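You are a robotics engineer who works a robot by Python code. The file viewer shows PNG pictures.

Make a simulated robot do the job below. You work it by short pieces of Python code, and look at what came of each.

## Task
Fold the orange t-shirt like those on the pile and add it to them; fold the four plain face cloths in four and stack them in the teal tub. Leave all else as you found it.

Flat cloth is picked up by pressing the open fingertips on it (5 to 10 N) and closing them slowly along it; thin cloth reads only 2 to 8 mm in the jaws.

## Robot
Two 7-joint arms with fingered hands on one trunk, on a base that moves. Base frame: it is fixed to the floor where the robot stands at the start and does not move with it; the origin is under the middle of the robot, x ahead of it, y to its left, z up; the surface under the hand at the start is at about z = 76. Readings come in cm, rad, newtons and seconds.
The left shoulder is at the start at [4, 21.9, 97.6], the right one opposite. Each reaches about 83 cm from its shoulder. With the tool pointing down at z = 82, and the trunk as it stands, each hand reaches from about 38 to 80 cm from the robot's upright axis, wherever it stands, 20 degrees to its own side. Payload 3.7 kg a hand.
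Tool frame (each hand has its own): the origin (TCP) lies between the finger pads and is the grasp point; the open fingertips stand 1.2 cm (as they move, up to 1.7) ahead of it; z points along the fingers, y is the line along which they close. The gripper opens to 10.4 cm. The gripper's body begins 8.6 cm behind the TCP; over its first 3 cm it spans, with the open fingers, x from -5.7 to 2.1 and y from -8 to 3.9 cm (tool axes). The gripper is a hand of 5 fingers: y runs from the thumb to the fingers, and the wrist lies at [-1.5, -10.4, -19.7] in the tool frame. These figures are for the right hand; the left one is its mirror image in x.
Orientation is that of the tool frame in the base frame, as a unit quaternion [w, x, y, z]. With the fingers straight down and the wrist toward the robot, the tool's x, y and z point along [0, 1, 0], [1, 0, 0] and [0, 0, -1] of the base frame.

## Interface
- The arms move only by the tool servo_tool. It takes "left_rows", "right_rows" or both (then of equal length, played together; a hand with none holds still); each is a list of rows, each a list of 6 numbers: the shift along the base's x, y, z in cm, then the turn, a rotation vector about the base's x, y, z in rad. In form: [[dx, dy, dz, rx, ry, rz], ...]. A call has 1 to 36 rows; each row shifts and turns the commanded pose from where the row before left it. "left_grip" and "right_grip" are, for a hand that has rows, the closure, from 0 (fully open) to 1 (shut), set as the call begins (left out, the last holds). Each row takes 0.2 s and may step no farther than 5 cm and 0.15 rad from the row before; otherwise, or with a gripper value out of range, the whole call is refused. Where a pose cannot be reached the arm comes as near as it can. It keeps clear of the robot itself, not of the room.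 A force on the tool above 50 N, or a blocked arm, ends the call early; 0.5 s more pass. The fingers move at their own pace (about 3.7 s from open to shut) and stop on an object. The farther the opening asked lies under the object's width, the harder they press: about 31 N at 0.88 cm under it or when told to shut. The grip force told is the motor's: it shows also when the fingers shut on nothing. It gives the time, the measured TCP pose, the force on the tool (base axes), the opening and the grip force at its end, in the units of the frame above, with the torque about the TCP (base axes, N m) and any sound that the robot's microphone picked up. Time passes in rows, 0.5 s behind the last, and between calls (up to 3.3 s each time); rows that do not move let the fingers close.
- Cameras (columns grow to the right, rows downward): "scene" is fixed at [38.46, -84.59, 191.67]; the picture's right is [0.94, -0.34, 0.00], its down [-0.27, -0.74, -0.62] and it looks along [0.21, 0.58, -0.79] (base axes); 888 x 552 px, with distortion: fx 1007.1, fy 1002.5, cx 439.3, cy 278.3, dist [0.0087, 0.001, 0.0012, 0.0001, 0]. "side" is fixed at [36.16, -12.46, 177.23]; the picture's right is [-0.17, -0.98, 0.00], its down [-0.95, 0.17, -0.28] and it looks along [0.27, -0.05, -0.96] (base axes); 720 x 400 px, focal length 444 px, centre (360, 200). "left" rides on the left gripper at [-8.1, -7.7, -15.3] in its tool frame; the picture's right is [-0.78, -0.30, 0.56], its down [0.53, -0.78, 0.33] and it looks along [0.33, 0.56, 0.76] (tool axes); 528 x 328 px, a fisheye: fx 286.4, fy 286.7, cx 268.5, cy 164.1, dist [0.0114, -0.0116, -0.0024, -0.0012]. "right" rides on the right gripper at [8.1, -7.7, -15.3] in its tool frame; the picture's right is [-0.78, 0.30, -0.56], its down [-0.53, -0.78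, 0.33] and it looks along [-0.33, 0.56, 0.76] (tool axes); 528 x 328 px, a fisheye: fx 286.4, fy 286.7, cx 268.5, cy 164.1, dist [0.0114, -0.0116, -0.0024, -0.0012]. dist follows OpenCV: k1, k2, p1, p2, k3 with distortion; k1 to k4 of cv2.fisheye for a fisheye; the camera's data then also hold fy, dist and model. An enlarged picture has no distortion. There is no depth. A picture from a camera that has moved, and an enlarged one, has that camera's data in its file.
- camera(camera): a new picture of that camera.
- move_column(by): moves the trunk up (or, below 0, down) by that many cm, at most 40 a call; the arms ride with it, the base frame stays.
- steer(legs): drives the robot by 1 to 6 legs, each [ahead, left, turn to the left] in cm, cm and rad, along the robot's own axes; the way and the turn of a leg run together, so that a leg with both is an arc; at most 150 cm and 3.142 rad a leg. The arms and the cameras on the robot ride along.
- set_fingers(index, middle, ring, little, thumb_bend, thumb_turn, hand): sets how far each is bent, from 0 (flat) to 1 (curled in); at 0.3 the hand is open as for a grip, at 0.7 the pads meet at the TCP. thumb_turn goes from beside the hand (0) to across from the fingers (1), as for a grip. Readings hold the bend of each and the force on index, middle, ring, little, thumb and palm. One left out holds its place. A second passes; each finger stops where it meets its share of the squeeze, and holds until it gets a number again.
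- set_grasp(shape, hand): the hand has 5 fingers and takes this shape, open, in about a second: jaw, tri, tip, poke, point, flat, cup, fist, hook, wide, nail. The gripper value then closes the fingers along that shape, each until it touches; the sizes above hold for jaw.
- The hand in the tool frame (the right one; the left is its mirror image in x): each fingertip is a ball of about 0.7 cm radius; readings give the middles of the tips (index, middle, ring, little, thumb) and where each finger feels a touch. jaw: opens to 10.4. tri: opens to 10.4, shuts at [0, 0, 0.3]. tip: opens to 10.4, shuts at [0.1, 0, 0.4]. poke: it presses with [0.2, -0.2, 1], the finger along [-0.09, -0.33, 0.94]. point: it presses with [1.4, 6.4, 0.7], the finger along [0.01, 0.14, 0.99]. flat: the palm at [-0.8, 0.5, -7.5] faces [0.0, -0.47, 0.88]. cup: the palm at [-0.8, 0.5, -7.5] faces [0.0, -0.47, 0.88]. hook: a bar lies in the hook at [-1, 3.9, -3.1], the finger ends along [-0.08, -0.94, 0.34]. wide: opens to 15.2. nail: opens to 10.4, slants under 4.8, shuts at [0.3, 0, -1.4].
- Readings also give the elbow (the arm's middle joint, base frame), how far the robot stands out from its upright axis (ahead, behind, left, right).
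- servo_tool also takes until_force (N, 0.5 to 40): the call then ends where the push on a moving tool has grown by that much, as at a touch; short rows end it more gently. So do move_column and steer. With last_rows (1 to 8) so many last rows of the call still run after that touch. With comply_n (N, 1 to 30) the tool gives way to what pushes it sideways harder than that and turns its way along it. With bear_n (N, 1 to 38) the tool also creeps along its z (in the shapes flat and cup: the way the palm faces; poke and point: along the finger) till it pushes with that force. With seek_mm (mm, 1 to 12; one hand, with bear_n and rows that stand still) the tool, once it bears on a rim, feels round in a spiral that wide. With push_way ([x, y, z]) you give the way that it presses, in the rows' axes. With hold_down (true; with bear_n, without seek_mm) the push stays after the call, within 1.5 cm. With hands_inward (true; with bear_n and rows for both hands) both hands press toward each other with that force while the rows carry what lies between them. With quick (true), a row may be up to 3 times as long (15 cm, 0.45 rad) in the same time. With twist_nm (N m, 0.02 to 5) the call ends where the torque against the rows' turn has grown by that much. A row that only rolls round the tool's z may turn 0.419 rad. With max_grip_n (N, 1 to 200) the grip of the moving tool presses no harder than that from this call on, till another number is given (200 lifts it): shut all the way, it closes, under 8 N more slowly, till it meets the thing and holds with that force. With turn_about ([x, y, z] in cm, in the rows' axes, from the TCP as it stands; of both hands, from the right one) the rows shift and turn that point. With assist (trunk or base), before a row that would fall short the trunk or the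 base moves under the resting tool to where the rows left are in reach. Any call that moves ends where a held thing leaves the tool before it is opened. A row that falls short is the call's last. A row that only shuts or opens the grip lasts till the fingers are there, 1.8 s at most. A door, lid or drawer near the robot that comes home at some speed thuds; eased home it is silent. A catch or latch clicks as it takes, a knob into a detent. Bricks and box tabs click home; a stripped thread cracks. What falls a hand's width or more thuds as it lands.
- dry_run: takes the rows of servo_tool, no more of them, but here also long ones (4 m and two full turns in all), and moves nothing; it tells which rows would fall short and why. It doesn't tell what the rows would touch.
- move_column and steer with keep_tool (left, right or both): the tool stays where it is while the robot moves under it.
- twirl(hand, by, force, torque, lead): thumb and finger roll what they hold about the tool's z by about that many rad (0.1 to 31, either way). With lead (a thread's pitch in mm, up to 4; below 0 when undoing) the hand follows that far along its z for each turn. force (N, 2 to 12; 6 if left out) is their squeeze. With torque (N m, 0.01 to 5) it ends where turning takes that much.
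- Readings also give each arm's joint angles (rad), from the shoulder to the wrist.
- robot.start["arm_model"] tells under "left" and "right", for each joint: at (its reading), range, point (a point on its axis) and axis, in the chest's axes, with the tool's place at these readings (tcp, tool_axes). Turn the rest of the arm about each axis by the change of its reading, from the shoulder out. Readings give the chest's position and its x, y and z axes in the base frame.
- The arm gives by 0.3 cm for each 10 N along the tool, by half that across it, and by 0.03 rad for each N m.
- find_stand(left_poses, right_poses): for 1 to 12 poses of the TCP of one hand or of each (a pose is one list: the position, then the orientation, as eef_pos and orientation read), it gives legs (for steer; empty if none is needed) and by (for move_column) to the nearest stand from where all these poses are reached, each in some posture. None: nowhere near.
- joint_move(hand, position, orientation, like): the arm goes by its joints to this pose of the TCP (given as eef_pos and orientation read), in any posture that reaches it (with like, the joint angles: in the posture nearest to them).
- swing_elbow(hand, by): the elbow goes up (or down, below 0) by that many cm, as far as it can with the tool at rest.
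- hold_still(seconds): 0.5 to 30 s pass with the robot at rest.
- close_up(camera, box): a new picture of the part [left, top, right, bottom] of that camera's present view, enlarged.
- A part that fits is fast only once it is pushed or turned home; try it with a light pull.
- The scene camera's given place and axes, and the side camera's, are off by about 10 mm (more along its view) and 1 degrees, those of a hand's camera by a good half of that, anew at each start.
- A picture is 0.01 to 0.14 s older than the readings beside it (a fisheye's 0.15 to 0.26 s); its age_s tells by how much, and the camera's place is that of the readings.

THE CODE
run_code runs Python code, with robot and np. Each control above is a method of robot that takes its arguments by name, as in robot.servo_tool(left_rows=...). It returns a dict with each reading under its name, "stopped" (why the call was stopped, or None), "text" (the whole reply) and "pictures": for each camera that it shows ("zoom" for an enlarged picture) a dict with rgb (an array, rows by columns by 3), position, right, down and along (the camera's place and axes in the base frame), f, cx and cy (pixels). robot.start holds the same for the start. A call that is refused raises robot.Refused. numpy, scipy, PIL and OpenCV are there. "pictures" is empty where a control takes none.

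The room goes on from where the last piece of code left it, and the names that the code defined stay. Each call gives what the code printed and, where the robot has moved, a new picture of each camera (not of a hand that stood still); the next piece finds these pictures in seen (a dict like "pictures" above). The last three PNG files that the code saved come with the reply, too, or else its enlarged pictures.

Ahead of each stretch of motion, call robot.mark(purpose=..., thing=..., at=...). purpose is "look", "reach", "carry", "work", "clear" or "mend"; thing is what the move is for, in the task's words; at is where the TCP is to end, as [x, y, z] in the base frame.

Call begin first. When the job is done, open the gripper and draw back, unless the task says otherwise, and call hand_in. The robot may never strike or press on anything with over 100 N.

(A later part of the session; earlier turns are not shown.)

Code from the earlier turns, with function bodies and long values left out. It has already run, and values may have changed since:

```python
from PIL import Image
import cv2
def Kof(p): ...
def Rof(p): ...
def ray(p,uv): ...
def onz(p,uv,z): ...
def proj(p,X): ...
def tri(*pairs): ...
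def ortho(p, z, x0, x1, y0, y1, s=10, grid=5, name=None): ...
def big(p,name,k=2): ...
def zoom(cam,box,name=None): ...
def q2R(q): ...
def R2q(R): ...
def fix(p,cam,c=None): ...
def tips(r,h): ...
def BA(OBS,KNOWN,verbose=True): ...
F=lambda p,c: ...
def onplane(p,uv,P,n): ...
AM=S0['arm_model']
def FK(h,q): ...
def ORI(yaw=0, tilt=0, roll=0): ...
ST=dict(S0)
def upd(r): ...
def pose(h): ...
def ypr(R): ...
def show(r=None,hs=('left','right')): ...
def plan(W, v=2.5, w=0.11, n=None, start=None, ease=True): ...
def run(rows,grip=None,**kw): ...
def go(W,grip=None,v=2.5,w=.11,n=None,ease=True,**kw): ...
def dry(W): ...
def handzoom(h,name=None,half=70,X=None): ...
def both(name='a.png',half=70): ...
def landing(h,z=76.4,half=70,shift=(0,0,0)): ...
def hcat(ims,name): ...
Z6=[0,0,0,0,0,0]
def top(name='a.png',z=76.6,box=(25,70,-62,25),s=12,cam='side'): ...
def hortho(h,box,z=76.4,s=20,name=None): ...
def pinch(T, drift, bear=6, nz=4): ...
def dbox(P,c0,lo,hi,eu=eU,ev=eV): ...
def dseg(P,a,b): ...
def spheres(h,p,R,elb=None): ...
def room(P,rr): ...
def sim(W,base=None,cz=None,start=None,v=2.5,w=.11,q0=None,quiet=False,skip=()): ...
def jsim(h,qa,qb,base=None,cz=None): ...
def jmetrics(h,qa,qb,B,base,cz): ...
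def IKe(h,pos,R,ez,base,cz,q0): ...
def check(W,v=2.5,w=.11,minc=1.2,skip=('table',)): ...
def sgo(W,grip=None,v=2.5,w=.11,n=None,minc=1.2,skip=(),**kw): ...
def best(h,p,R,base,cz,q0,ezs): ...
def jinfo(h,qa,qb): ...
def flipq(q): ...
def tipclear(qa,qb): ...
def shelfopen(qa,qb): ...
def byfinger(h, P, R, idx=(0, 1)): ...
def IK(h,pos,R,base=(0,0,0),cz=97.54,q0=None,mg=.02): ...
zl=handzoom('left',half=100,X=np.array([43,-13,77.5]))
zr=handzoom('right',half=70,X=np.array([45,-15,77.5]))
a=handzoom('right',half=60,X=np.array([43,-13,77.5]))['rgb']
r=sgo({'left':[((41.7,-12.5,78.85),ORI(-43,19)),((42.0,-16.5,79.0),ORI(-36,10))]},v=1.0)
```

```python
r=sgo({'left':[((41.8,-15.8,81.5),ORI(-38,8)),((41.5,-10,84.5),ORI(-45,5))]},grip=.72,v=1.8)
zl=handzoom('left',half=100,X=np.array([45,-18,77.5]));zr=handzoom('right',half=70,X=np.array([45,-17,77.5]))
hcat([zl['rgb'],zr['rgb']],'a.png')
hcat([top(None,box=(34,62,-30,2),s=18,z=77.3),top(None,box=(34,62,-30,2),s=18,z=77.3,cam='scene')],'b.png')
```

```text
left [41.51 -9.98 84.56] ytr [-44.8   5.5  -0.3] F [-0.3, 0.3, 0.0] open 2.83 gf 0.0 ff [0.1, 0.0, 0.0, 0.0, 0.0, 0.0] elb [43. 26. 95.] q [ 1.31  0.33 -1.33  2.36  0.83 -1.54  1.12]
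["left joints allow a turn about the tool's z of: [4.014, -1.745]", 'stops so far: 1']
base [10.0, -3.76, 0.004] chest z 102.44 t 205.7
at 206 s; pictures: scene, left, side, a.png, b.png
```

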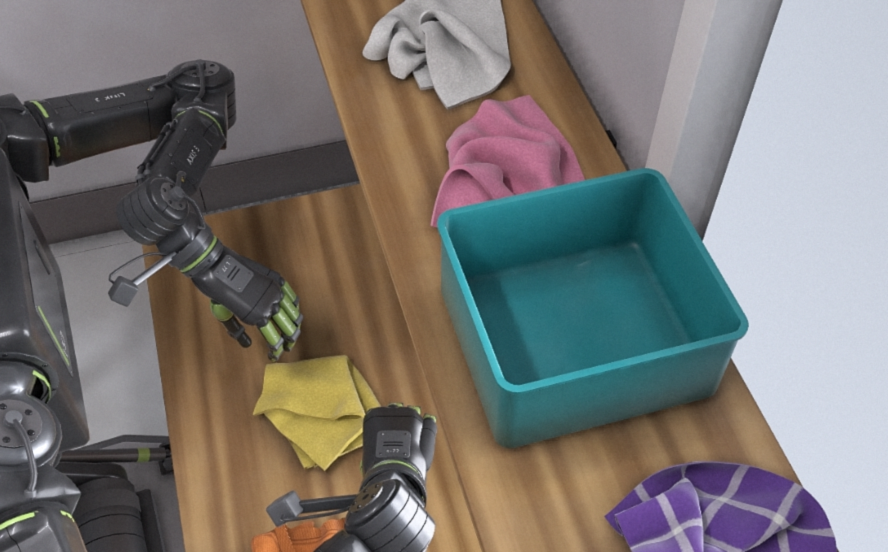

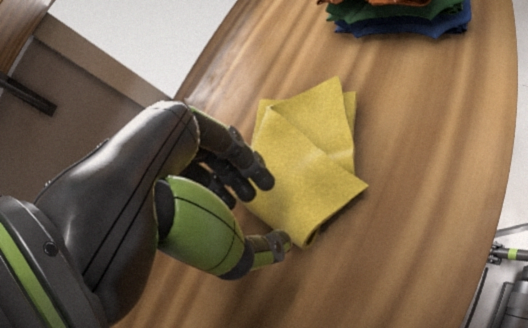

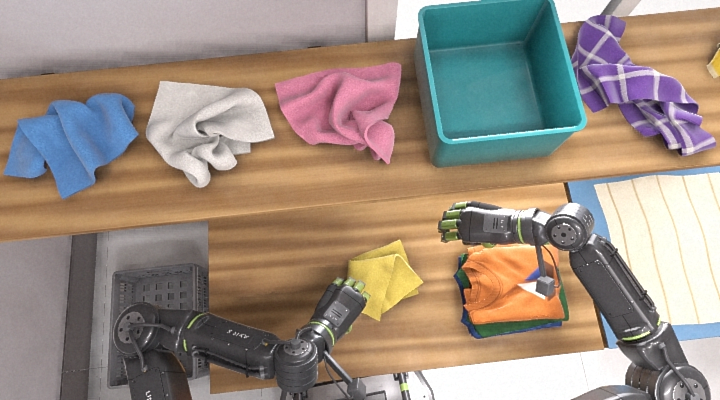

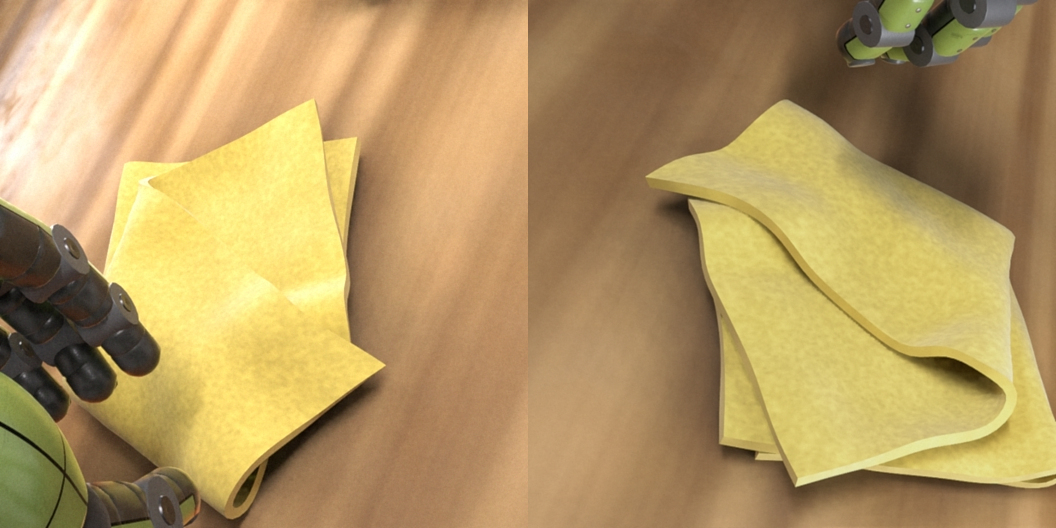

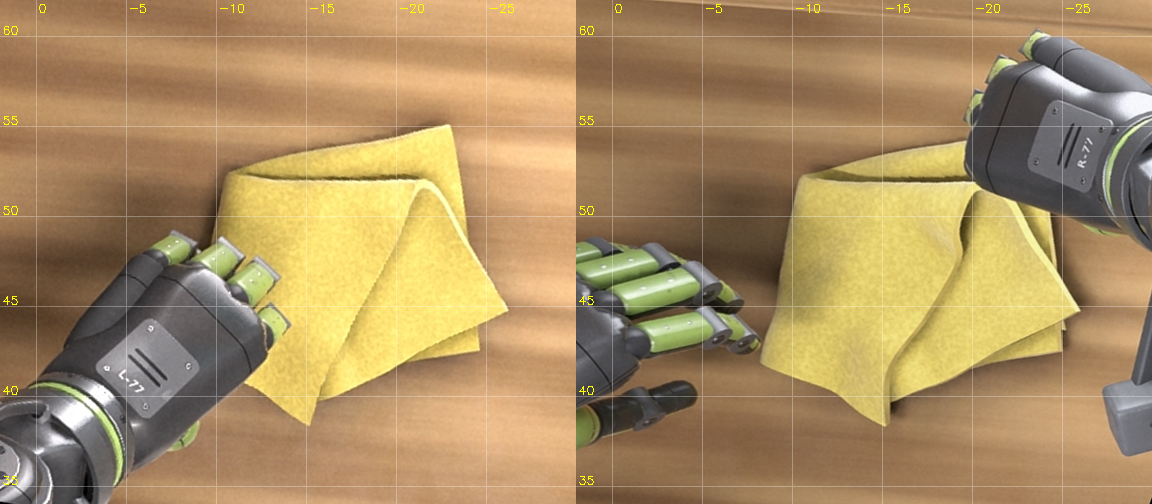

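```python
A=fix(zl,'left');Bq=fix(zr,'right')
print('outer corner',tri((A,(385,366)),(Bq,(118,177))))
print('inner corner',tri((A,(314,99)),(Bq,(270,478))))
print('roll apex',tri((A,(232,500)),(Bq,(255,100))))
print('bottom corner',tri((A,(357,138)),(Bq,(192,437))))
for z in (78,78.5,79): print(z,onz(A,[(355,392),(320,418),(285,443),(255,465),(350,345)],z).round(1).tolist())
print('inner fold',onz(Bq,[(162,200)],77.6).round(1),onz(A,[(350,335)],77.6).round(1))
hcat([zoom('left',[290,160,380,260])['rgb'],zoom('scene',[245,350,385,480])['rgb']],'a.png')
```

```text
outer corner (array([ 38.04, -15.28,  77.8 ]), [0.12, 0.12])
inner corner (array([ 44.39, -26.13,  78.43]), [0.1, 0.1])
roll apex (array([41.32, -9.21, 78.65]), [0.15, 0.15])
bottom corner (array([ 42.22, -24.71,  77.54]), [0.05, 0.05])
78 [[38.5, -14.1, 78.0], [39.4, -13.0, 78.0], [40.4, -11.8, 78.0], [41.2, -10.7, 78.0], [39.3, -15.7, 78.0]]
78.5 [[38.3, -14.0, 78.5], [39.2, -12.9, 78.5], [40.1, -11.7, 78.5], [40.9, -10.7, 78.5], [39.0, -15.6, 78.5]]
79 [[38.1, -13.9, 79.0], [38.9, -12.8, 79.0], [39.8, -11.6, 79.0], [40.6, -10.6, 79.0], [38.8, -15.4, 79.0]]
inner fold [[ 39.6 -15.3  77.6]] [[ 39.6 -16.2  77.6]]
at 206 s; pictures: a.png
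```

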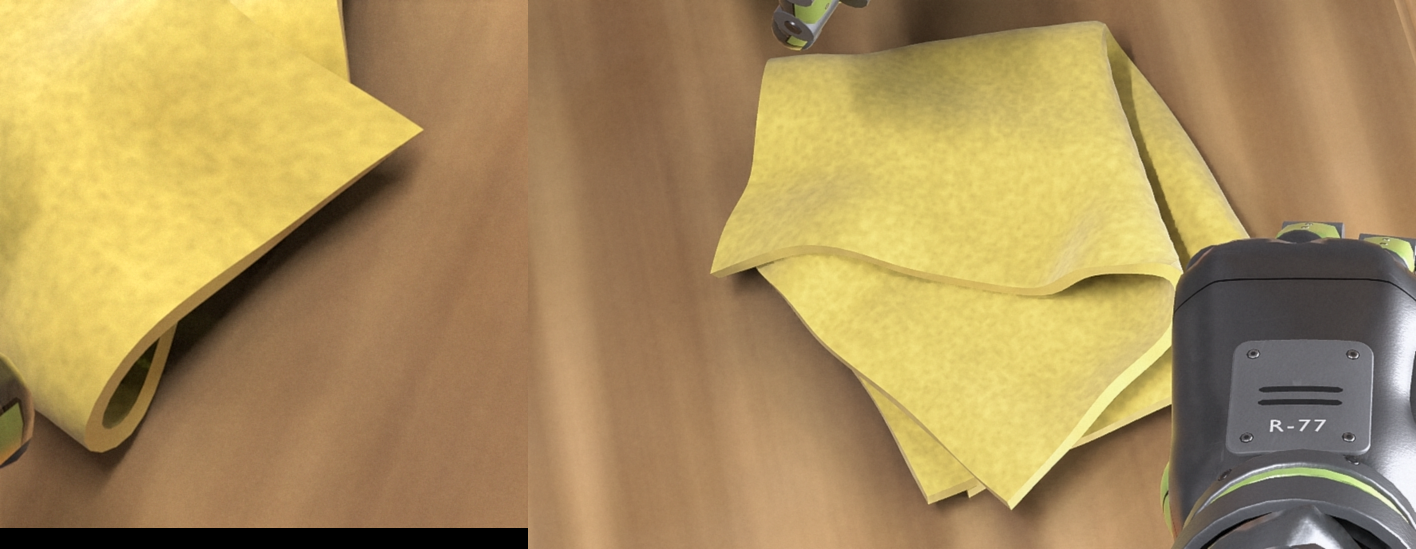

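```python
robot.mark(purpose='mend',thing='yellow face cloth, lagging corner',at=[39,-23.5,77.5])
R=ORI(-12,-8)
r=sgo({'left':[byfinger('left',(38.9,-14.2,81),ORI(-20,-5),(0,)),byfinger('left',(38.6,-14.9,77.2),R,(0,))]},v=1.8)
r=run({'left':[[0,0,-.2,0,0,0]]*5},until_force=1.5);show(r,['left']);print(tips(ST,'left').round(1))
hcat([handzoom('left',half=90)['rgb'],handzoom('right',half=60,X=np.array([42,-17,77.5]))['rgb']],'a.png')
```

```text
left [ 36.66 -13.79  77.66] ytr [-12.2  -8.2   0. ] F [-0.4, 0.3, 0.0] open 2.83 gf 0.0 ff [0.0, 0.0, 0.1, 0.0, 0.0, 0.0] elb [45. 14. 99.] q [ 1.47 -0.05 -1.65  2.14  0.98 -1.76  1.94]
["left joints allow a turn about the tool's z of: [4.538, -1.222]", 'stops so far: 1']
base [10.0, -3.76, 0.004] chest z 102.43 t 207.7
STOPPED: stopped in row 4 (left hand): the force on the tool changed by as much as was asked; the commanded pose now lies on the row's line, as far along as the tool got
left [ 36.68 -13.83  77.38] ytr [-12.3  -8.2   0.1] F [0.0, 0.4, 0.4] open 2.91 gf 0.1 ff [0.1, 0.1, 0.0, 0.1, 0.0, 0.0] elb [45. 14. 99.] q [ 1.47 -0.05 -1.66  2.14  0.97 -1.76  1.94]
["left joints allow a turn about the tool's z of: [4.538, -1.222]", 'stops so far: 1', "stopped in row 4 (left hand): the force on the tool changed by as much as was asked; the commanded pose now lies on the row's line, as far along as the tool got"]
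base [10.0, -3.76, 0.004] chest z 102.42 t 209.0
[[ 38.6 -14.9  76.6]
 [ 39.  -13.2  76.7]
 [ 39.4 -11.5  77. ]
 [ 40.1 -10.2  78.3]
 [ 34.4 -13.4  77.4]]
at 209 s; pictures: scene, left, side, a.png
```

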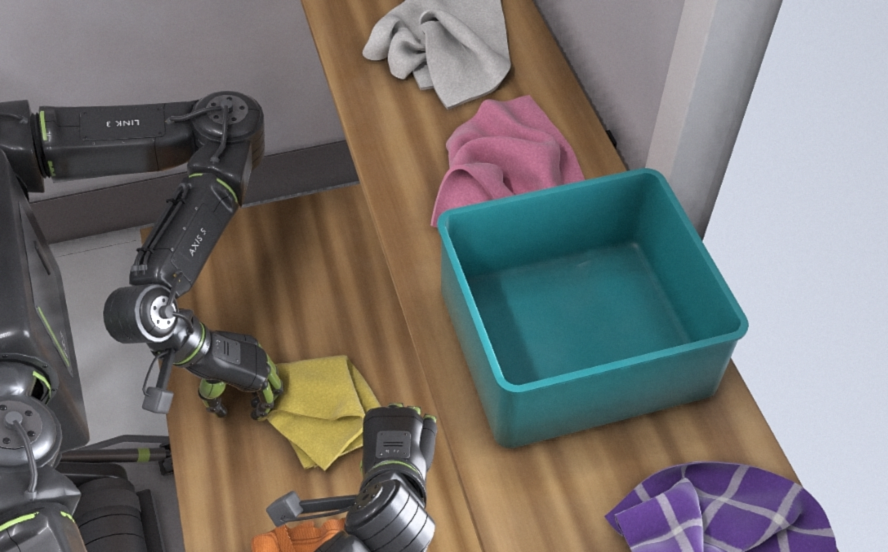

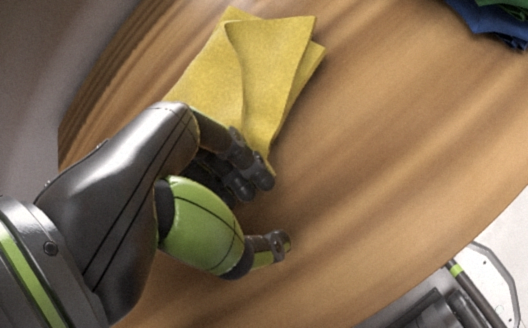

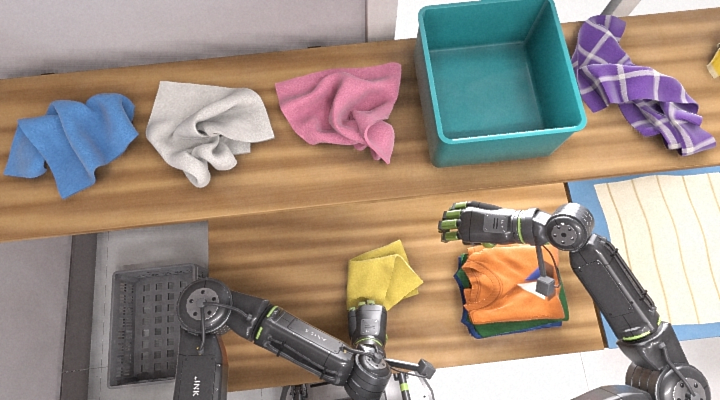

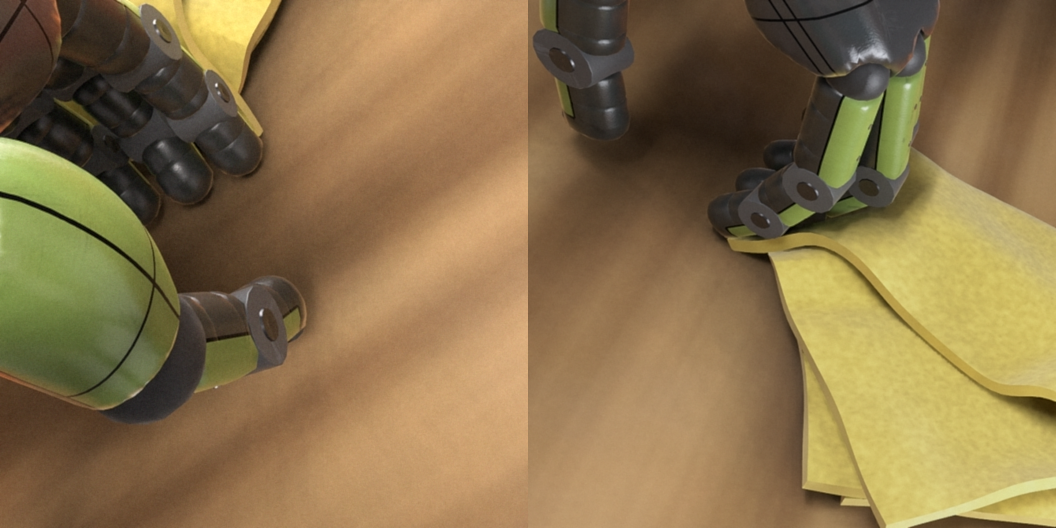

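```python
z=tips(ST,'left')[0][2]
r=sgo({'left':[byfinger('left',(37.9,-15.8,z),ORI(-11,-8),(0,)),byfinger('left',(38.2,-19,z),ORI(-8,-8),(0,))]},v=1.0)
hcat([handzoom('left',half=110)['rgb'],handzoom('right',half=70,X=np.array([44,-19,77.5]))['rgb'],top(None,box=(34,62,-30,2),s=18,z=77.3,cam='scene')],'a.png')
```

```text
left [ 36.16 -18.09  77.33] ytr [-8. -8.  0.] F [-0.3, 0.5, -0.1] open 2.95 gf 0.0 ff [0.0, 0.1, 0.1, 0.0, 0.0, 0.0] elb [44. 10. 98.] q [ 1.44 -0.2  -1.64  1.99  0.98 -1.8   1.99]
["left joints allow a turn about the tool's z of: [3.491, -0.698]", 'stops so far: 1']
base [10.0, -3.76, 0.004] chest z 102.43 t 210.6
at 211 s; pictures: scene, left, side, a.png
```

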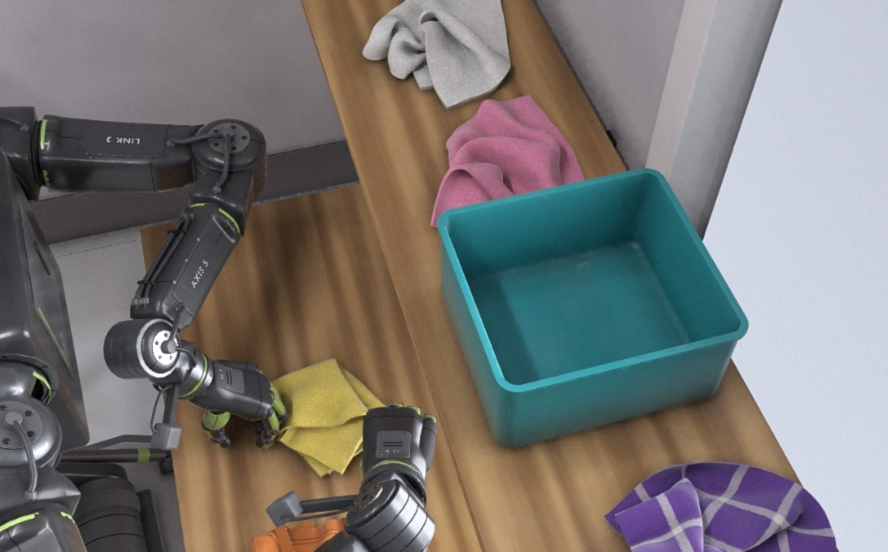

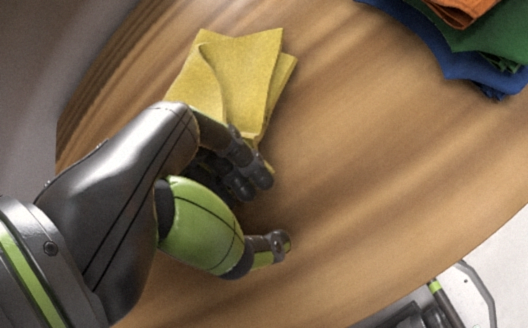

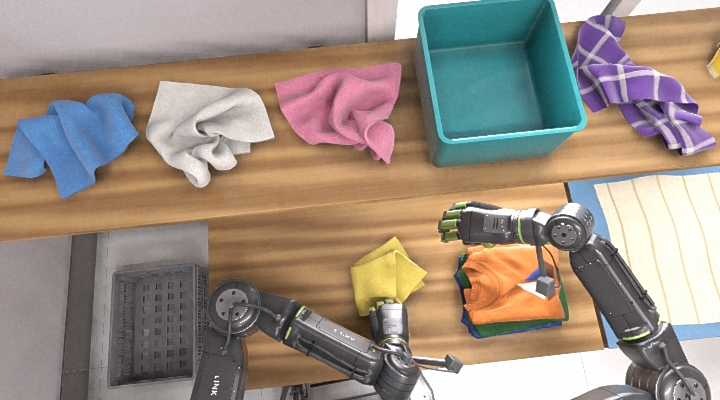

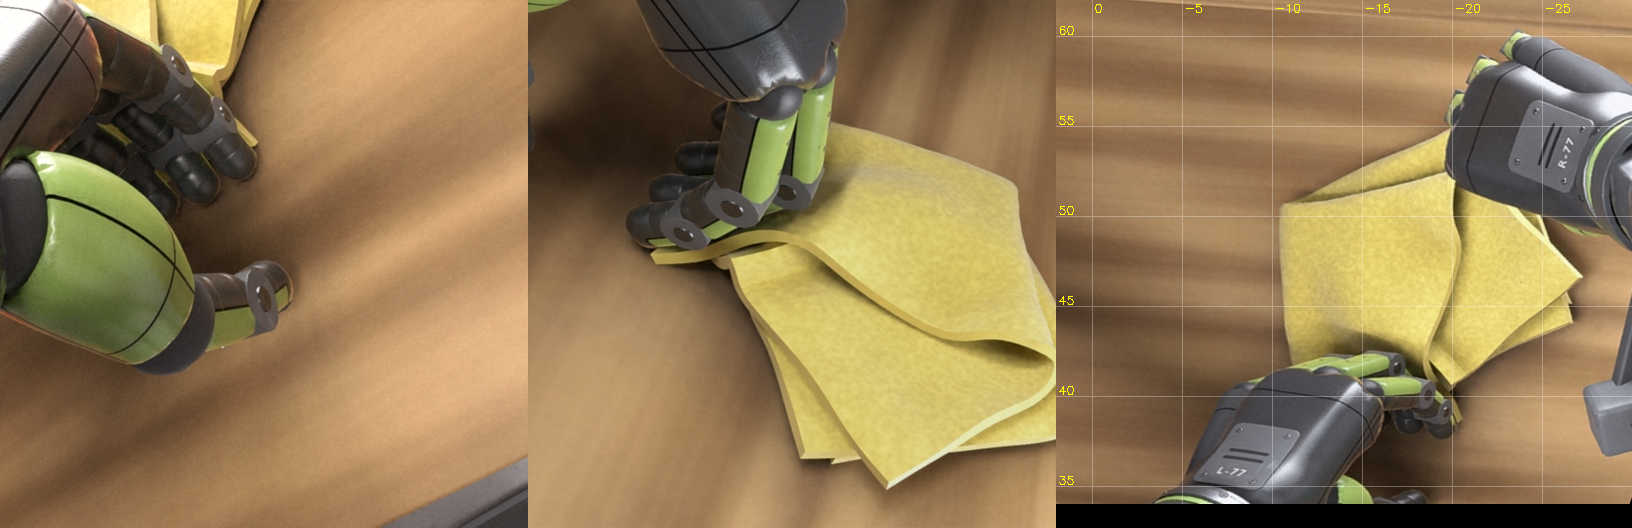

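```python
robot.mark(purpose='mend',thing='yellow face cloth, take two corners to refold',at=[40,-19.5,78])
r=sgo({'left':[((36.2,-17.8,79.5),ORI(-8,-6)),((42,-16,83),ORI(-10,8))]},v=1.8,grip=.66)
r=upd(robot.steer(legs=[[-6,0,0]]));show(r)
zl=handzoom('left',half=100,X=np.array([45,-20,77.5]));zr=handzoom('right',half=80,X=np.array([45,-20,77.5]))
hcat([zl['rgb'],zr['rgb']],'a.png')
hcat([top(None,box=(34,62,-32,0),s=18,z=77.3),top(None,box=(34,62,-32,0),s=18,z=77.3,cam='scene')],'b.png')
```

```text
left [ 42.14 -15.98  82.97] ytr [-10.3   8.   -0.3] F [-0.2, 0.2, -0.2] open 3.47 gf 0.2 ff [0.0, 0.0, 0.1, 0.0, 0.1, 0.0] elb [ 45.  13. 104.] q [ 1.62 -0.1  -1.64  2.11  0.86 -1.81  1.97]
["left joints allow a turn about the tool's z of: [4.189, -1.047]", 'stops so far: 1']
base [10.0, -3.76, 0.004] chest z 102.36 t 212.3
left [ 36.32 -16.04  82.97] ytr [-10.2   7.9  -0.2] F [-0.2, 0.3, -0.1] open 3.47 gf 0.0 ff [0.0, 0.0, 0.0, 0.0, 0.0, 0.1] elb [ 39.  13. 104.] q [ 1.62 -0.1  -1.64  2.11  0.86 -1.81  1.97]
right [ 45.25 -32.99  88.98] ytr [69.9 14.8 -0.1] F [0.9, 0.0, -0.1] open 2.76 gf 0.0 ff [0.0, 0.0, 0.1, 0.0, 0.0, 0.0] elb [ 14. -57. 101.] q [ 1.09  1.43 -0.94  1.86  2.23 -1.13 -0.91]
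['stops so far: 1']
base [3.89, -3.84, 0.003] chest z 102.34 t 213.9
at 214 s; pictures: scene, right, left, side, a.png, b.png
```

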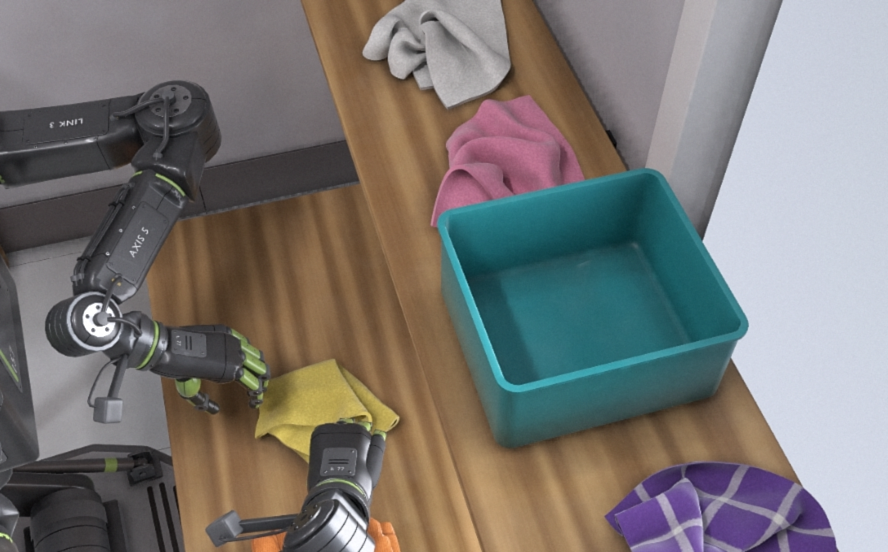

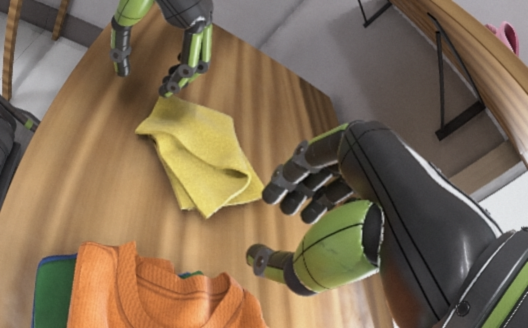

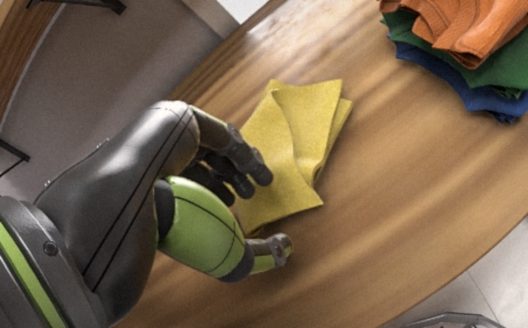

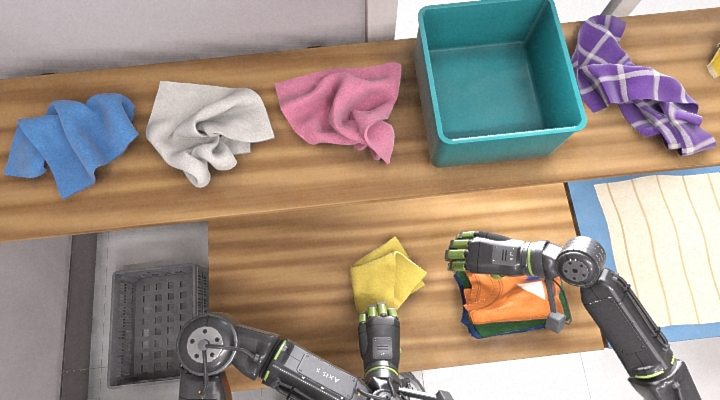

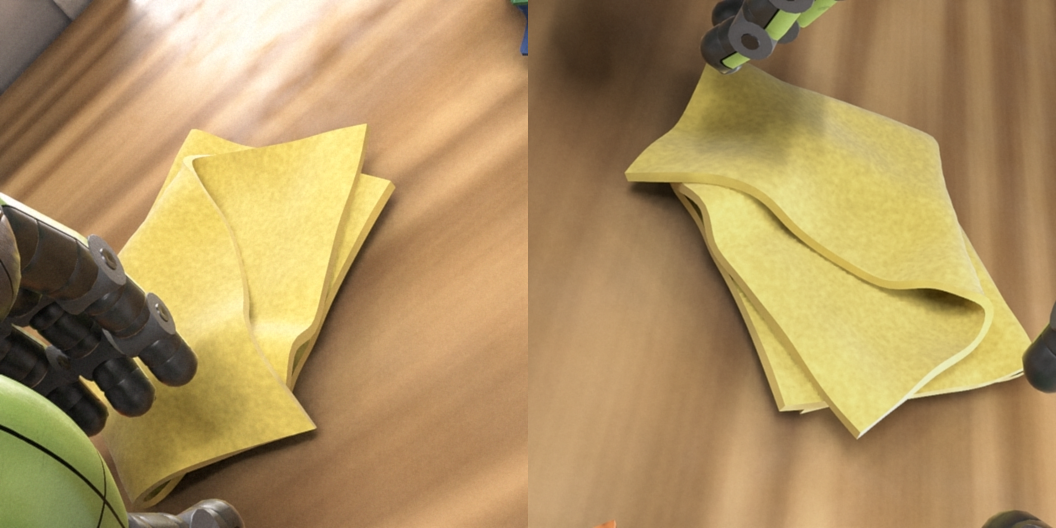

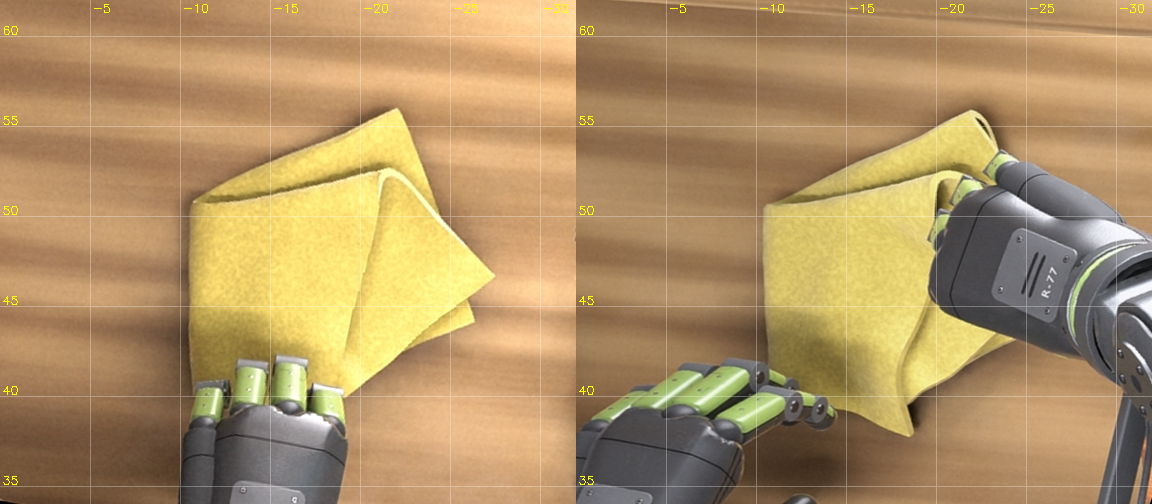

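```python
print(pose('left'),pose('right'))
print(ST.keys())
```

```text
(array([ 36.32, -16.04,  82.97]), array([[ 0.17676447,  0.97495573,  0.13496534],
       [ 0.98424754, -0.1746296 , -0.02759131],
       [-0.00333137,  0.13771646, -0.99046609]])) (array([ 45.25, -32.99,  88.98]), array([[-9.39032971e-01,  3.32131994e-01,  8.89124197e-02],
       [ 3.43825782e-01,  9.07806834e-01,  2.40147003e-01],
       [-9.54799167e-04,  2.56076336e-01, -9.66656091e-01]]))
dict_keys(['stopped', 'text', 'clock', 'left_eef_pos', 'left_orientation', 'left_wrist_force', 'left_torque', 'left_opening', 'left_grip_force', 'left_shape', 'left_bend', 'left_finger forces', 'left_fingertips', 'left_joint angles', 'left_elbow', 'right_eef_pos', 'right_orientation', 'right_wrist_force', 'right_torque', 'right_opening', 'right_grip_force', 'right_shape', 'right_bend', 'right_finger forces', 'right_fingertips', 'right_joint angles', 'right_elbow', 'trunk travel left (down, up)', 'robot x, y, heading', 'stands out', 'chest position', 'chest axes', 'pictures', 'arm_model', "left joints allow a turn about the tool's z of", "right joints allow a turn about the tool's z of", 'left_mean force', 'right_mean force', 'the right forearm leant on something, up to 30 N', 'stops so far', 'stopped in row 10 (right hand)', 'right hand out of reach, approached as far as the arm can', 'left hand out of reach, approached as far as the arm can', 'stopped in row 2 (right hand)', 'stopped in row 6 (right hand)', 'stopped in row 4 (left hand)'])
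at 214 s; pictures: none, as the robot has not moved
```

```python
top('a.png',z=77,box=(28,66,-42,8),s=18,cam='side')
top('b.png',z=77,box=(28,66,-42,8),s=18,cam='scene')
```

```text
at 214 s; pictures: a.png, b.png
```

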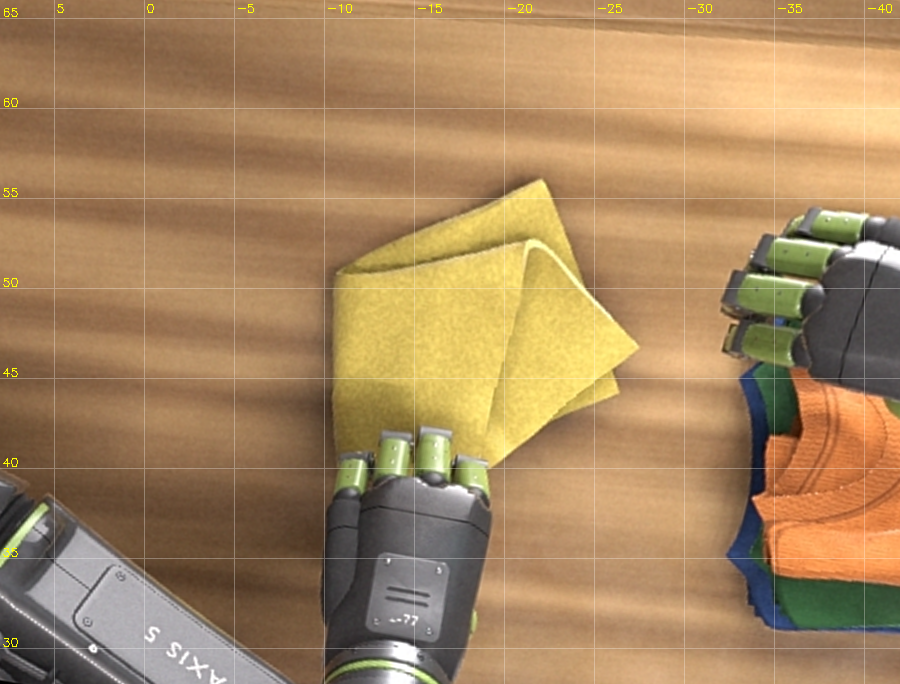

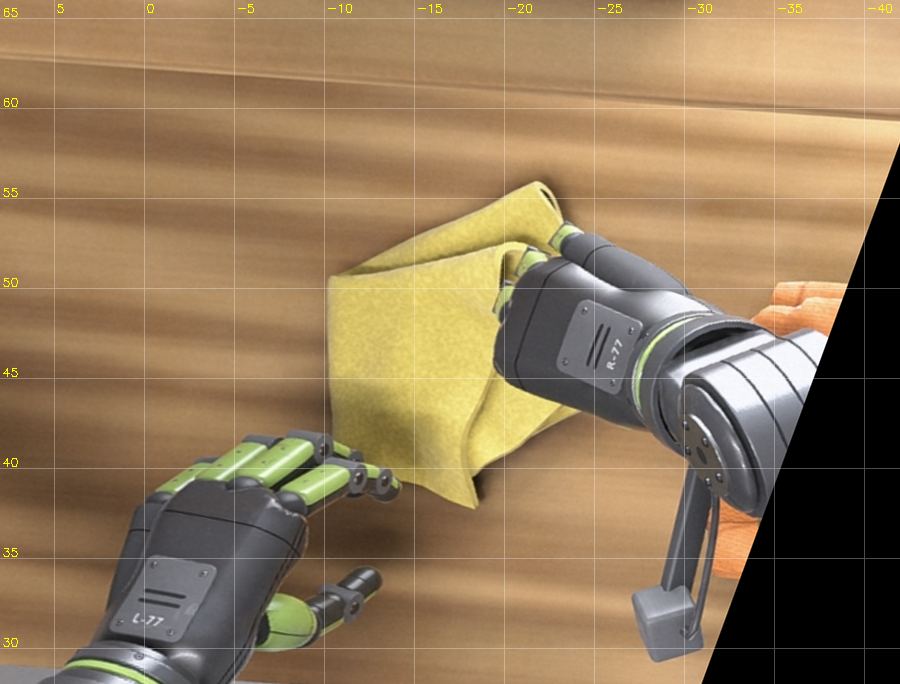

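```python
print(tri((fix(zl,'left'),(316,429)),(fix(zr,'right'),(98,174))) if 'right' in zl else zl.keys())
print(tri((fix(zl,'left'),(366,124)),(fix(zr,'right'),(329,433))))
print(tri((fix(zl,'left'),(290,388)),(fix(zr,'right'),(147,185))))
hcat([zl['rgb'],zr['rgb']],'a.png')
L=robot.camera(camera='left')['pictures']['left'];Rr=robot.camera(camera='right')['pictures']['right']
hcat([L['rgb'],Rr['rgb']],'b.png')
S=robot.camera(camera='scene')['pictures']['scene'];Image.fromarray(S['rgb']).save('c.png')
```

```text
(array([ 37.48, -18.67,  77.6 ]), [0.09, 0.09])
(array([ 46.13, -27.42,  78.43]), [0.02, 0.02])
(array([ 39.06, -18.85,  78.09]), [0.04, 0.04])
at 214 s; pictures: a.png, b.png, c.png
```

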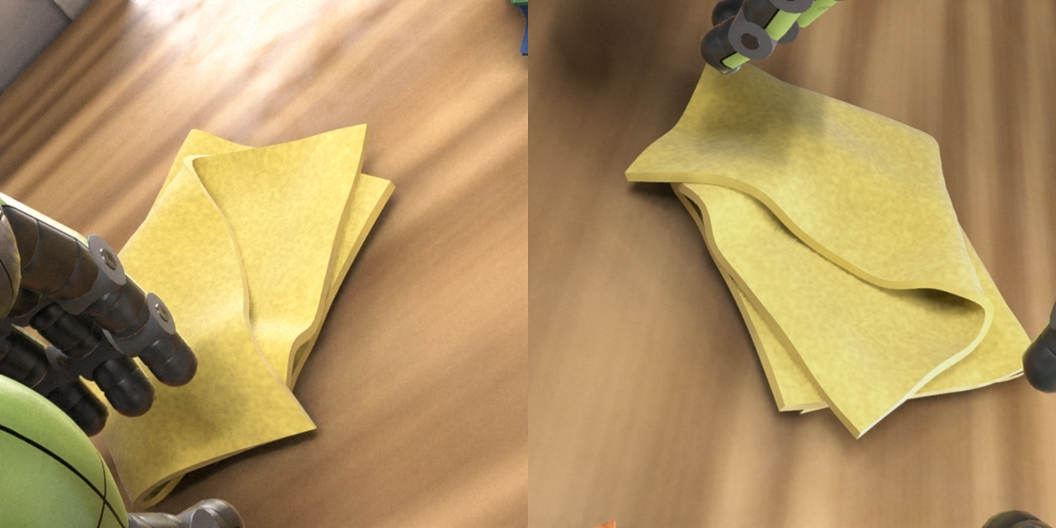

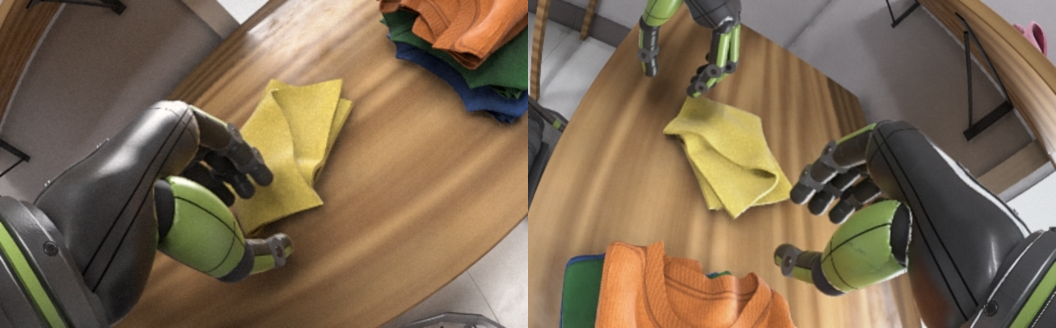

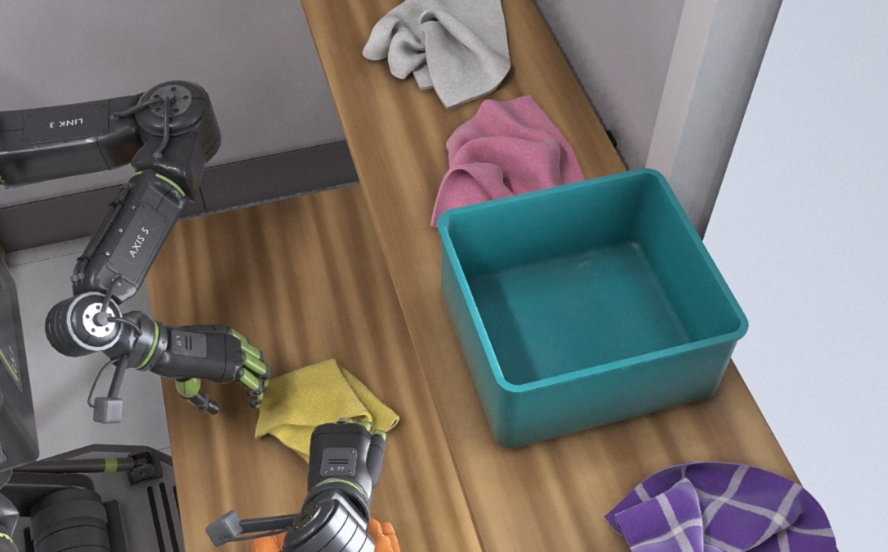

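```python
a=handzoom('left',half=36,X=np.array([38.8,-17,77.6]));b=handzoom('right',half=28,X=np.array([38.8,-17,77.6]))
A=fix(a,'left');B=fix(b,'right')
ia=a['rgb'].copy();ib=b['rgb'].copy()
# candidate points on the long edge, seen by the left camera, at several heights -> where they fall in right camera
for X,c in [((37.48,-18.67,77.6),(255,0,0)),((39.06,-18.85,78.09),(0,0,255)),((38.2,-16.5,78),(0,255,0)),((38.2,-16.5,77.3),(0,255,255)),((39,-14,77.5),(255,0,255))]:
    for P,im in ((A,ia),(B,ib)):
        u,v=proj(P,np.array(X))[0];cv2.circle(im,(int(u),int(v)),4,c,-1)
hcat([ia,ib],'a.png')
for yaw in (-10,0,10,20):
  for tilt in (25,32):
    q,e,pts=IK('left',(38,-17.5,78.5),ORI(yaw,tilt),ST['robot x, y, heading'],ST['chest position'][2],ST['left_joint angles'])
    print(yaw,tilt,round(e,2),q.round(2),pts[3].round(0))
print(np.array(AM['left']['range']).round(2).tolist())
print(ST['left_fingertips'],ST['right_fingertips'],ST['left_opening'],ST['right_opening'])
```

```text
-10 25 0.0 [ 1.58 -0.25 -1.94  2.05  0.51 -1.88  2.16] [ 38.   9. 102.]
-10 32 0.0 [ 1.58 -0.31 -2.03  2.05  0.42 -1.96  2.23] [ 38.   7. 102.]
0 25 0.0 [ 1.57 -0.34 -1.93  1.94  0.64 -1.99  2.26] [ 37.   6. 102.]
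0 32 1.15 [ 1.63 -0.38 -2.02  1.95  0.61 -1.99  2.36] [ 37.   5. 103.]
10 25 1.52 [ 1.63 -0.38 -1.93  1.86  0.8  -1.99  2.39] [ 37.   5. 103.]
10 32 3.51 [ 1.66 -0.38 -1.99  1.89  0.75 -1.99  2.42] [ 37.   5. 104.]
20 25 3.61 [ 1.66 -0.38 -1.92  1.8   0.94 -1.99  2.47] [ 37.   5. 104.]
20 32 5.69 [ 1.69 -0.38 -1.97  1.83  0.89 -1.99  2.5 ] [ 37.   5. 105.]
[[-1.15, 2.97], [-0.4, 2.57], [-2.57, 2.57], [0.03, 2.51], [-2.86, 2.86], [-2.01, 2.01], [-3.0, 3.0]]
[[-0.57, 2.56, 0.37], [1.13, 2.44, 0.44], [2.83, 2.54, -0.05], [4.33, 2.68, -1.23], [0.1, -2.53, 0.34]] [[0.61, 2.18, 0.37], [-1.04, 2.25, 0.38], [-2.79, 2.21, -0.06], [-4.23, 2.38, -1.18], [-0.06, -2.2, 0.32]] 3.47 2.76
at 214 s; pictures: a.png
```

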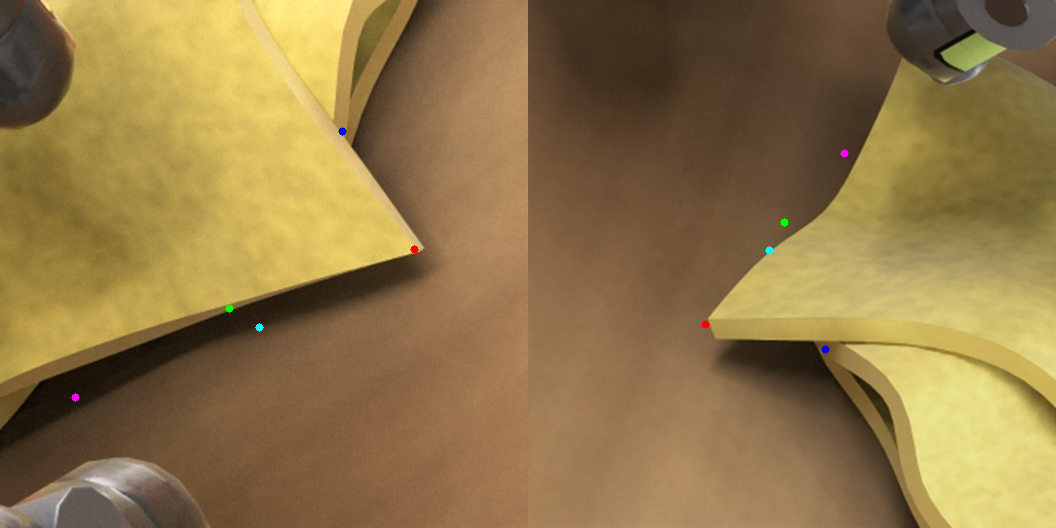

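```python
def curve3(Pa,pa,Pb,pb):
    pb=np.array(pb,float);t=np.r_[0,np.cumsum(np.linalg.norm(np.diff(pb,axis=0),axis=1))];s=np.linspace(0,t[-1],300)
    C=np.c_[np.interp(s,t,pb[:,0]),np.interp(s,t,pb[:,1])];out=[]
    db=ray(Pb,C);ob=np.array(Pb['position'],float);oa=np.array(Pa['position'],float)
    for uv in pa:
        da=ray(Pa,uv)[0];n=np.cross(da,db);d=np.abs(n@(ob-oa))/np.linalg.norm(n,axis=1);i=d.argmin()
        out.append(tri((Pa,uv),(Pb,C[i])))
    return out
o=np.array([528,0])
print('long');[print(x) for x in curve3(A,[(420,248),(330,275),(230,303),(130,335),(0,380)],B,np.array([(708,320),(740,280),(770,250),(800,228),(825,210),(845,180),(870,130),(900,60)])-o)]
print('short');[print(x) for x in curve3(A,[(415,246),(380,195),(340,140),(300,85),(265,40),(240,0)],B,np.array([(708,320),(800,319),(880,319),(940,325),(1000,345),(1056,385)])-o)]
print('stack edge',[onz(A,uv,76.1).round(1) for uv in [(415,5),(385,70),(355,140),(40,385),(0,425)]])
print('stack edge R',[onz(B,np.array(uv)-o,76.1).round(1) for uv in [(815,345),(850,405),(880,470),(905,525)]])
print('l3');[print(x) for x in curve3(A,[(338,120),(340,70),(345,20)],B,np.array([(835,345),(870,362),(897,395),(912,450),(940,495),(965,527)])-o)]
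```

```text
long
(array([ 37.44, -18.72,  77.72]), [0.06, 0.06])
(array([ 37.81, -17.71,  77.81]), [0.0, 0.0])
(array([ 38.38, -16.48,  77.83]), [0.0, 0.0])
(array([ 38.94, -15.17,  77.86]), [0.0, 0.0])
(array([ 39.2 , -13.61,  78.51]), [0.0, 0.0])
short
(array([ 37.46, -18.71,  77.73]), [0.03, 0.03])
(array([ 37.97, -18.8 ,  78.17]), [0.0, 0.0])
(array([ 38.6 , -18.86,  78.62]), [0.0, 0.0])
(array([ 39.23, -18.93,  79.07]), [0.0, 0.0])
(array([ 39.85, -18.94,  79.36]), [0.0, 0.0])
(array([ 40.37, -19.01,  79.59]), [0.0, 0.0])
stack edge [array([[ 41.3, -20.2,  76.1]]), array([[ 40.8, -19.4,  76.1]]), array([[ 40.3, -18.5,  76.1]]), array([[ 40.5, -13. ,  76.1]]), array([[ 40.4, -12.2,  76.1]])]
stack edge R [array([[ 39.4, -17. ,  76.1]]), array([[ 40. , -18. ,  76.1]]), array([[ 40.6, -19.2,  76.1]]), array([[ 41.1, -20.1,  76.1]])]
l3
(array([ 39.12, -18.9 ,  78.28]), [0.03, 0.03])
(array([ 41.79, -18.82,  75.5 ]), [0.0, 0.0])
(array([ 40.29, -19.66,  78.13]), [0.0, 0.0])
at 214 s; pictures: none, as the robot has not moved
```

```python
def apart(pl,Rl,pr,Rr):
    a=spheres('left',pl,Rl);b=spheres('right',pr,Rr)
    D=np.linalg.norm(a[0][:,None]-b[0][None],axis=2)-a[1][:,None]-b[1][None]
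    return round(D.min(),1),np.unravel_index(D.argmin(),D.shape)
for yaw in (5,12,20,28):
    u=np.array([np.cos(np.radians(yaw)),np.sin(np.radians(yaw)),0]);pl=np.array([39.8,-17.6,78.4])+1.9*u
    q,e,pts=IK('left',pl,ORI(yaw,0),ST['robot x, y, heading'],ST['chest position'][2],ST['left_joint angles'])
    print(yaw,round(e,2),q.round(2),[apart(pl,ORI(yaw,0),np.array([46.2,-26,78])+1.9*ORI(yr)[:,1],ORI(yr)) for yr in (87,97,107)])
for yr in (87,97,107):
    q,e,pts=IK('right',(46,-24,78),ORI(yr,0),ST['robot x, y, heading'],ST['chest position'][2],ST['right_joint angles']);print(yr,round(e,2),q.round(2),pts[3].round(0))
print(ST['right_joint angles'])
for P in [(44,3,78),(34,3,90),(44,3,104)]:
  for yaw in (15,30,45):
    q,e,pts=IK('left',P,ORI(yaw,0),ST['robot x, y, heading'],ST['chest position'][2],ST['left_joint angles']);print(P,yaw,round(e,2),q.round(2))
for P in [(44,-15,78),(34,-15,90),(44,-15,104)]:
  for yaw in (115,135):
    q,e,pts=IK('right',P,ORI(yaw,0),ST['robot x, y, heading'],ST['chest position'][2],ST['right_joint angles']);print(P,yaw,round(e,2),q.round(2),pts[3].round(0),{k:round(float(x),1) for k,x in room(*spheres('right',P,ORI(yaw,0),pts[3])).items()})
```

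```text
5 0.0 [ 1.51 -0.15 -1.67  1.75  0.91 -1.76  1.96] [(np.float64(0.8), (np.int64(3), np.int64(3))), (np.float64(0.6), (np.int64(3), np.int64(3))), (np.float64(0.5), (np.int64(3), np.int64(3)))]
12 0.0 [ 1.5  -0.19 -1.66  1.71  0.93 -1.83  2.05] [(np.float64(0.4), (np.int64(8), np.int64(8))), (np.float64(0.9), (np.int64(3), np.int64(3))), (np.float64(0.8), (np.int64(3), np.int64(3)))]
20 0.0 [ 1.48 -0.22 -1.64  1.66  0.95 -1.91  2.15] [(np.float64(-0.6), (np.int64(8), np.int64(8))), (np.float64(1.1), (np.int64(8), np.int64(8))), (np.float64(1.2), (np.int64(3), np.int64(3)))]
28 0.0 [ 1.46 -0.25 -1.63  1.6   0.98 -1.98  2.25] [(np.float64(-0.9), (np.int64(8), np.int64(8))), (np.float64(0.5), (np.int64(8), np.int64(8))), (np.float64(1.6), (np.int64(3), np.int64(3)))]
87 0.0 [ 1.12  1.06 -1.15  1.84  1.85 -1.21 -0.86] [ 24. -52.  96.]
97 0.0 [ 1.14  1.01 -1.15  1.76  1.91 -1.31 -1.04] [ 25. -51.  96.]
107 0.0 [ 1.16  0.95 -1.16  1.69  1.95 -1.42 -1.2 ] [ 27. -50.  95.]
[1.089, 1.431, -0.935, 1.861, 2.232, -1.126, -0.913]
(44, 3, 78) 15 0.0 [ 1.54  0.46 -1.72  2.22  0.87 -1.74  2.  ]
(44, 3, 78) 30 0.0 [ 1.5   0.38 -1.68  2.14  0.95 -1.91  2.22]
(44, 3, 78) 45 0.0 [ 1.53  0.3  -1.7   2.04  1.09 -1.99  2.47]
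(34, 3, 90) 15 0.0 [ 1.82  0.37 -1.42  2.47  1.43 -1.99  2.29]
(34, 3, 90) 30 0.0 [ 1.92  0.29 -1.51  2.39  1.57 -1.99  2.56]
(34, 3, 90) 45 0.0 [ 1.97  0.23 -1.58  2.29  1.71 -1.99  2.79]
(44, 3, 104) 15 0.0 [ 2.    0.43 -1.28  1.97  1.47 -1.99  1.7 ]
(44, 3, 104) 30 0.0 [ 2.14  0.38 -1.45  1.89  1.59 -1.99  1.95]
(44, 3, 104) 45 0.0 [ 2.26  0.3  -1.61  1.8   1.73 -1.99  2.16]
(44, -15, 78) 115 0.0 [ 1.21  0.76 -1.24  1.75  1.9  -1.38 -1.09] [ 31. -46.  95.] {'shelf': 6.4, 'wall': 30.6, 'brk': 15.2, 'table': 3.9, 'tub': 10.3}
(44, -15, 78) 135 0.0 [ 1.25  0.65 -1.26  1.62  1.96 -1.59 -1.39] [ 33. -43.  95.] {'shelf': 5.3, 'wall': 28.1, 'brk': 12.1, 'table': 3.9, 'tub': 9.2}
(34, -15, 90) 115 0.0 [ 1.4   0.9  -1.09  2.15  2.1  -1.43 -0.72] [ 29. -49. 100.] {'shelf': 11.2, 'wall': 40.6, 'brk': 20.9, 'table': 15.9, 'tub': 15.1}
(34, -15, 90) 135 0.0 [ 1.4   0.78 -1.11  2.04  2.19 -1.6  -1.  ] [ 32. -47.  99.] {'shelf': 8.7, 'wall': 38.1, 'brk': 17.4, 'table': 15.9, 'tub': 12.9}
(44, -15, 104) 115 0.0 [ 1.72  0.63 -1.08  1.52  2.25 -1.75 -0.82] [ 34. -43. 107.] {'shelf': 7.0, 'wall': 30.6, 'brk': 12.5, 'table': 25.7, 'tub': 5.9}
(44, -15, 104) 135 0.0 [ 1.72  0.51 -1.08  1.39  2.3  -1.95 -1.1 ] [ 36. -40. 108.] {'shelf': 6.4, 'wall': 28.1, 'brk': 13.1, 'table': 25.8, 'tub': 4.3}
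at 214 s; pictures: none, as the robot has not moved
```

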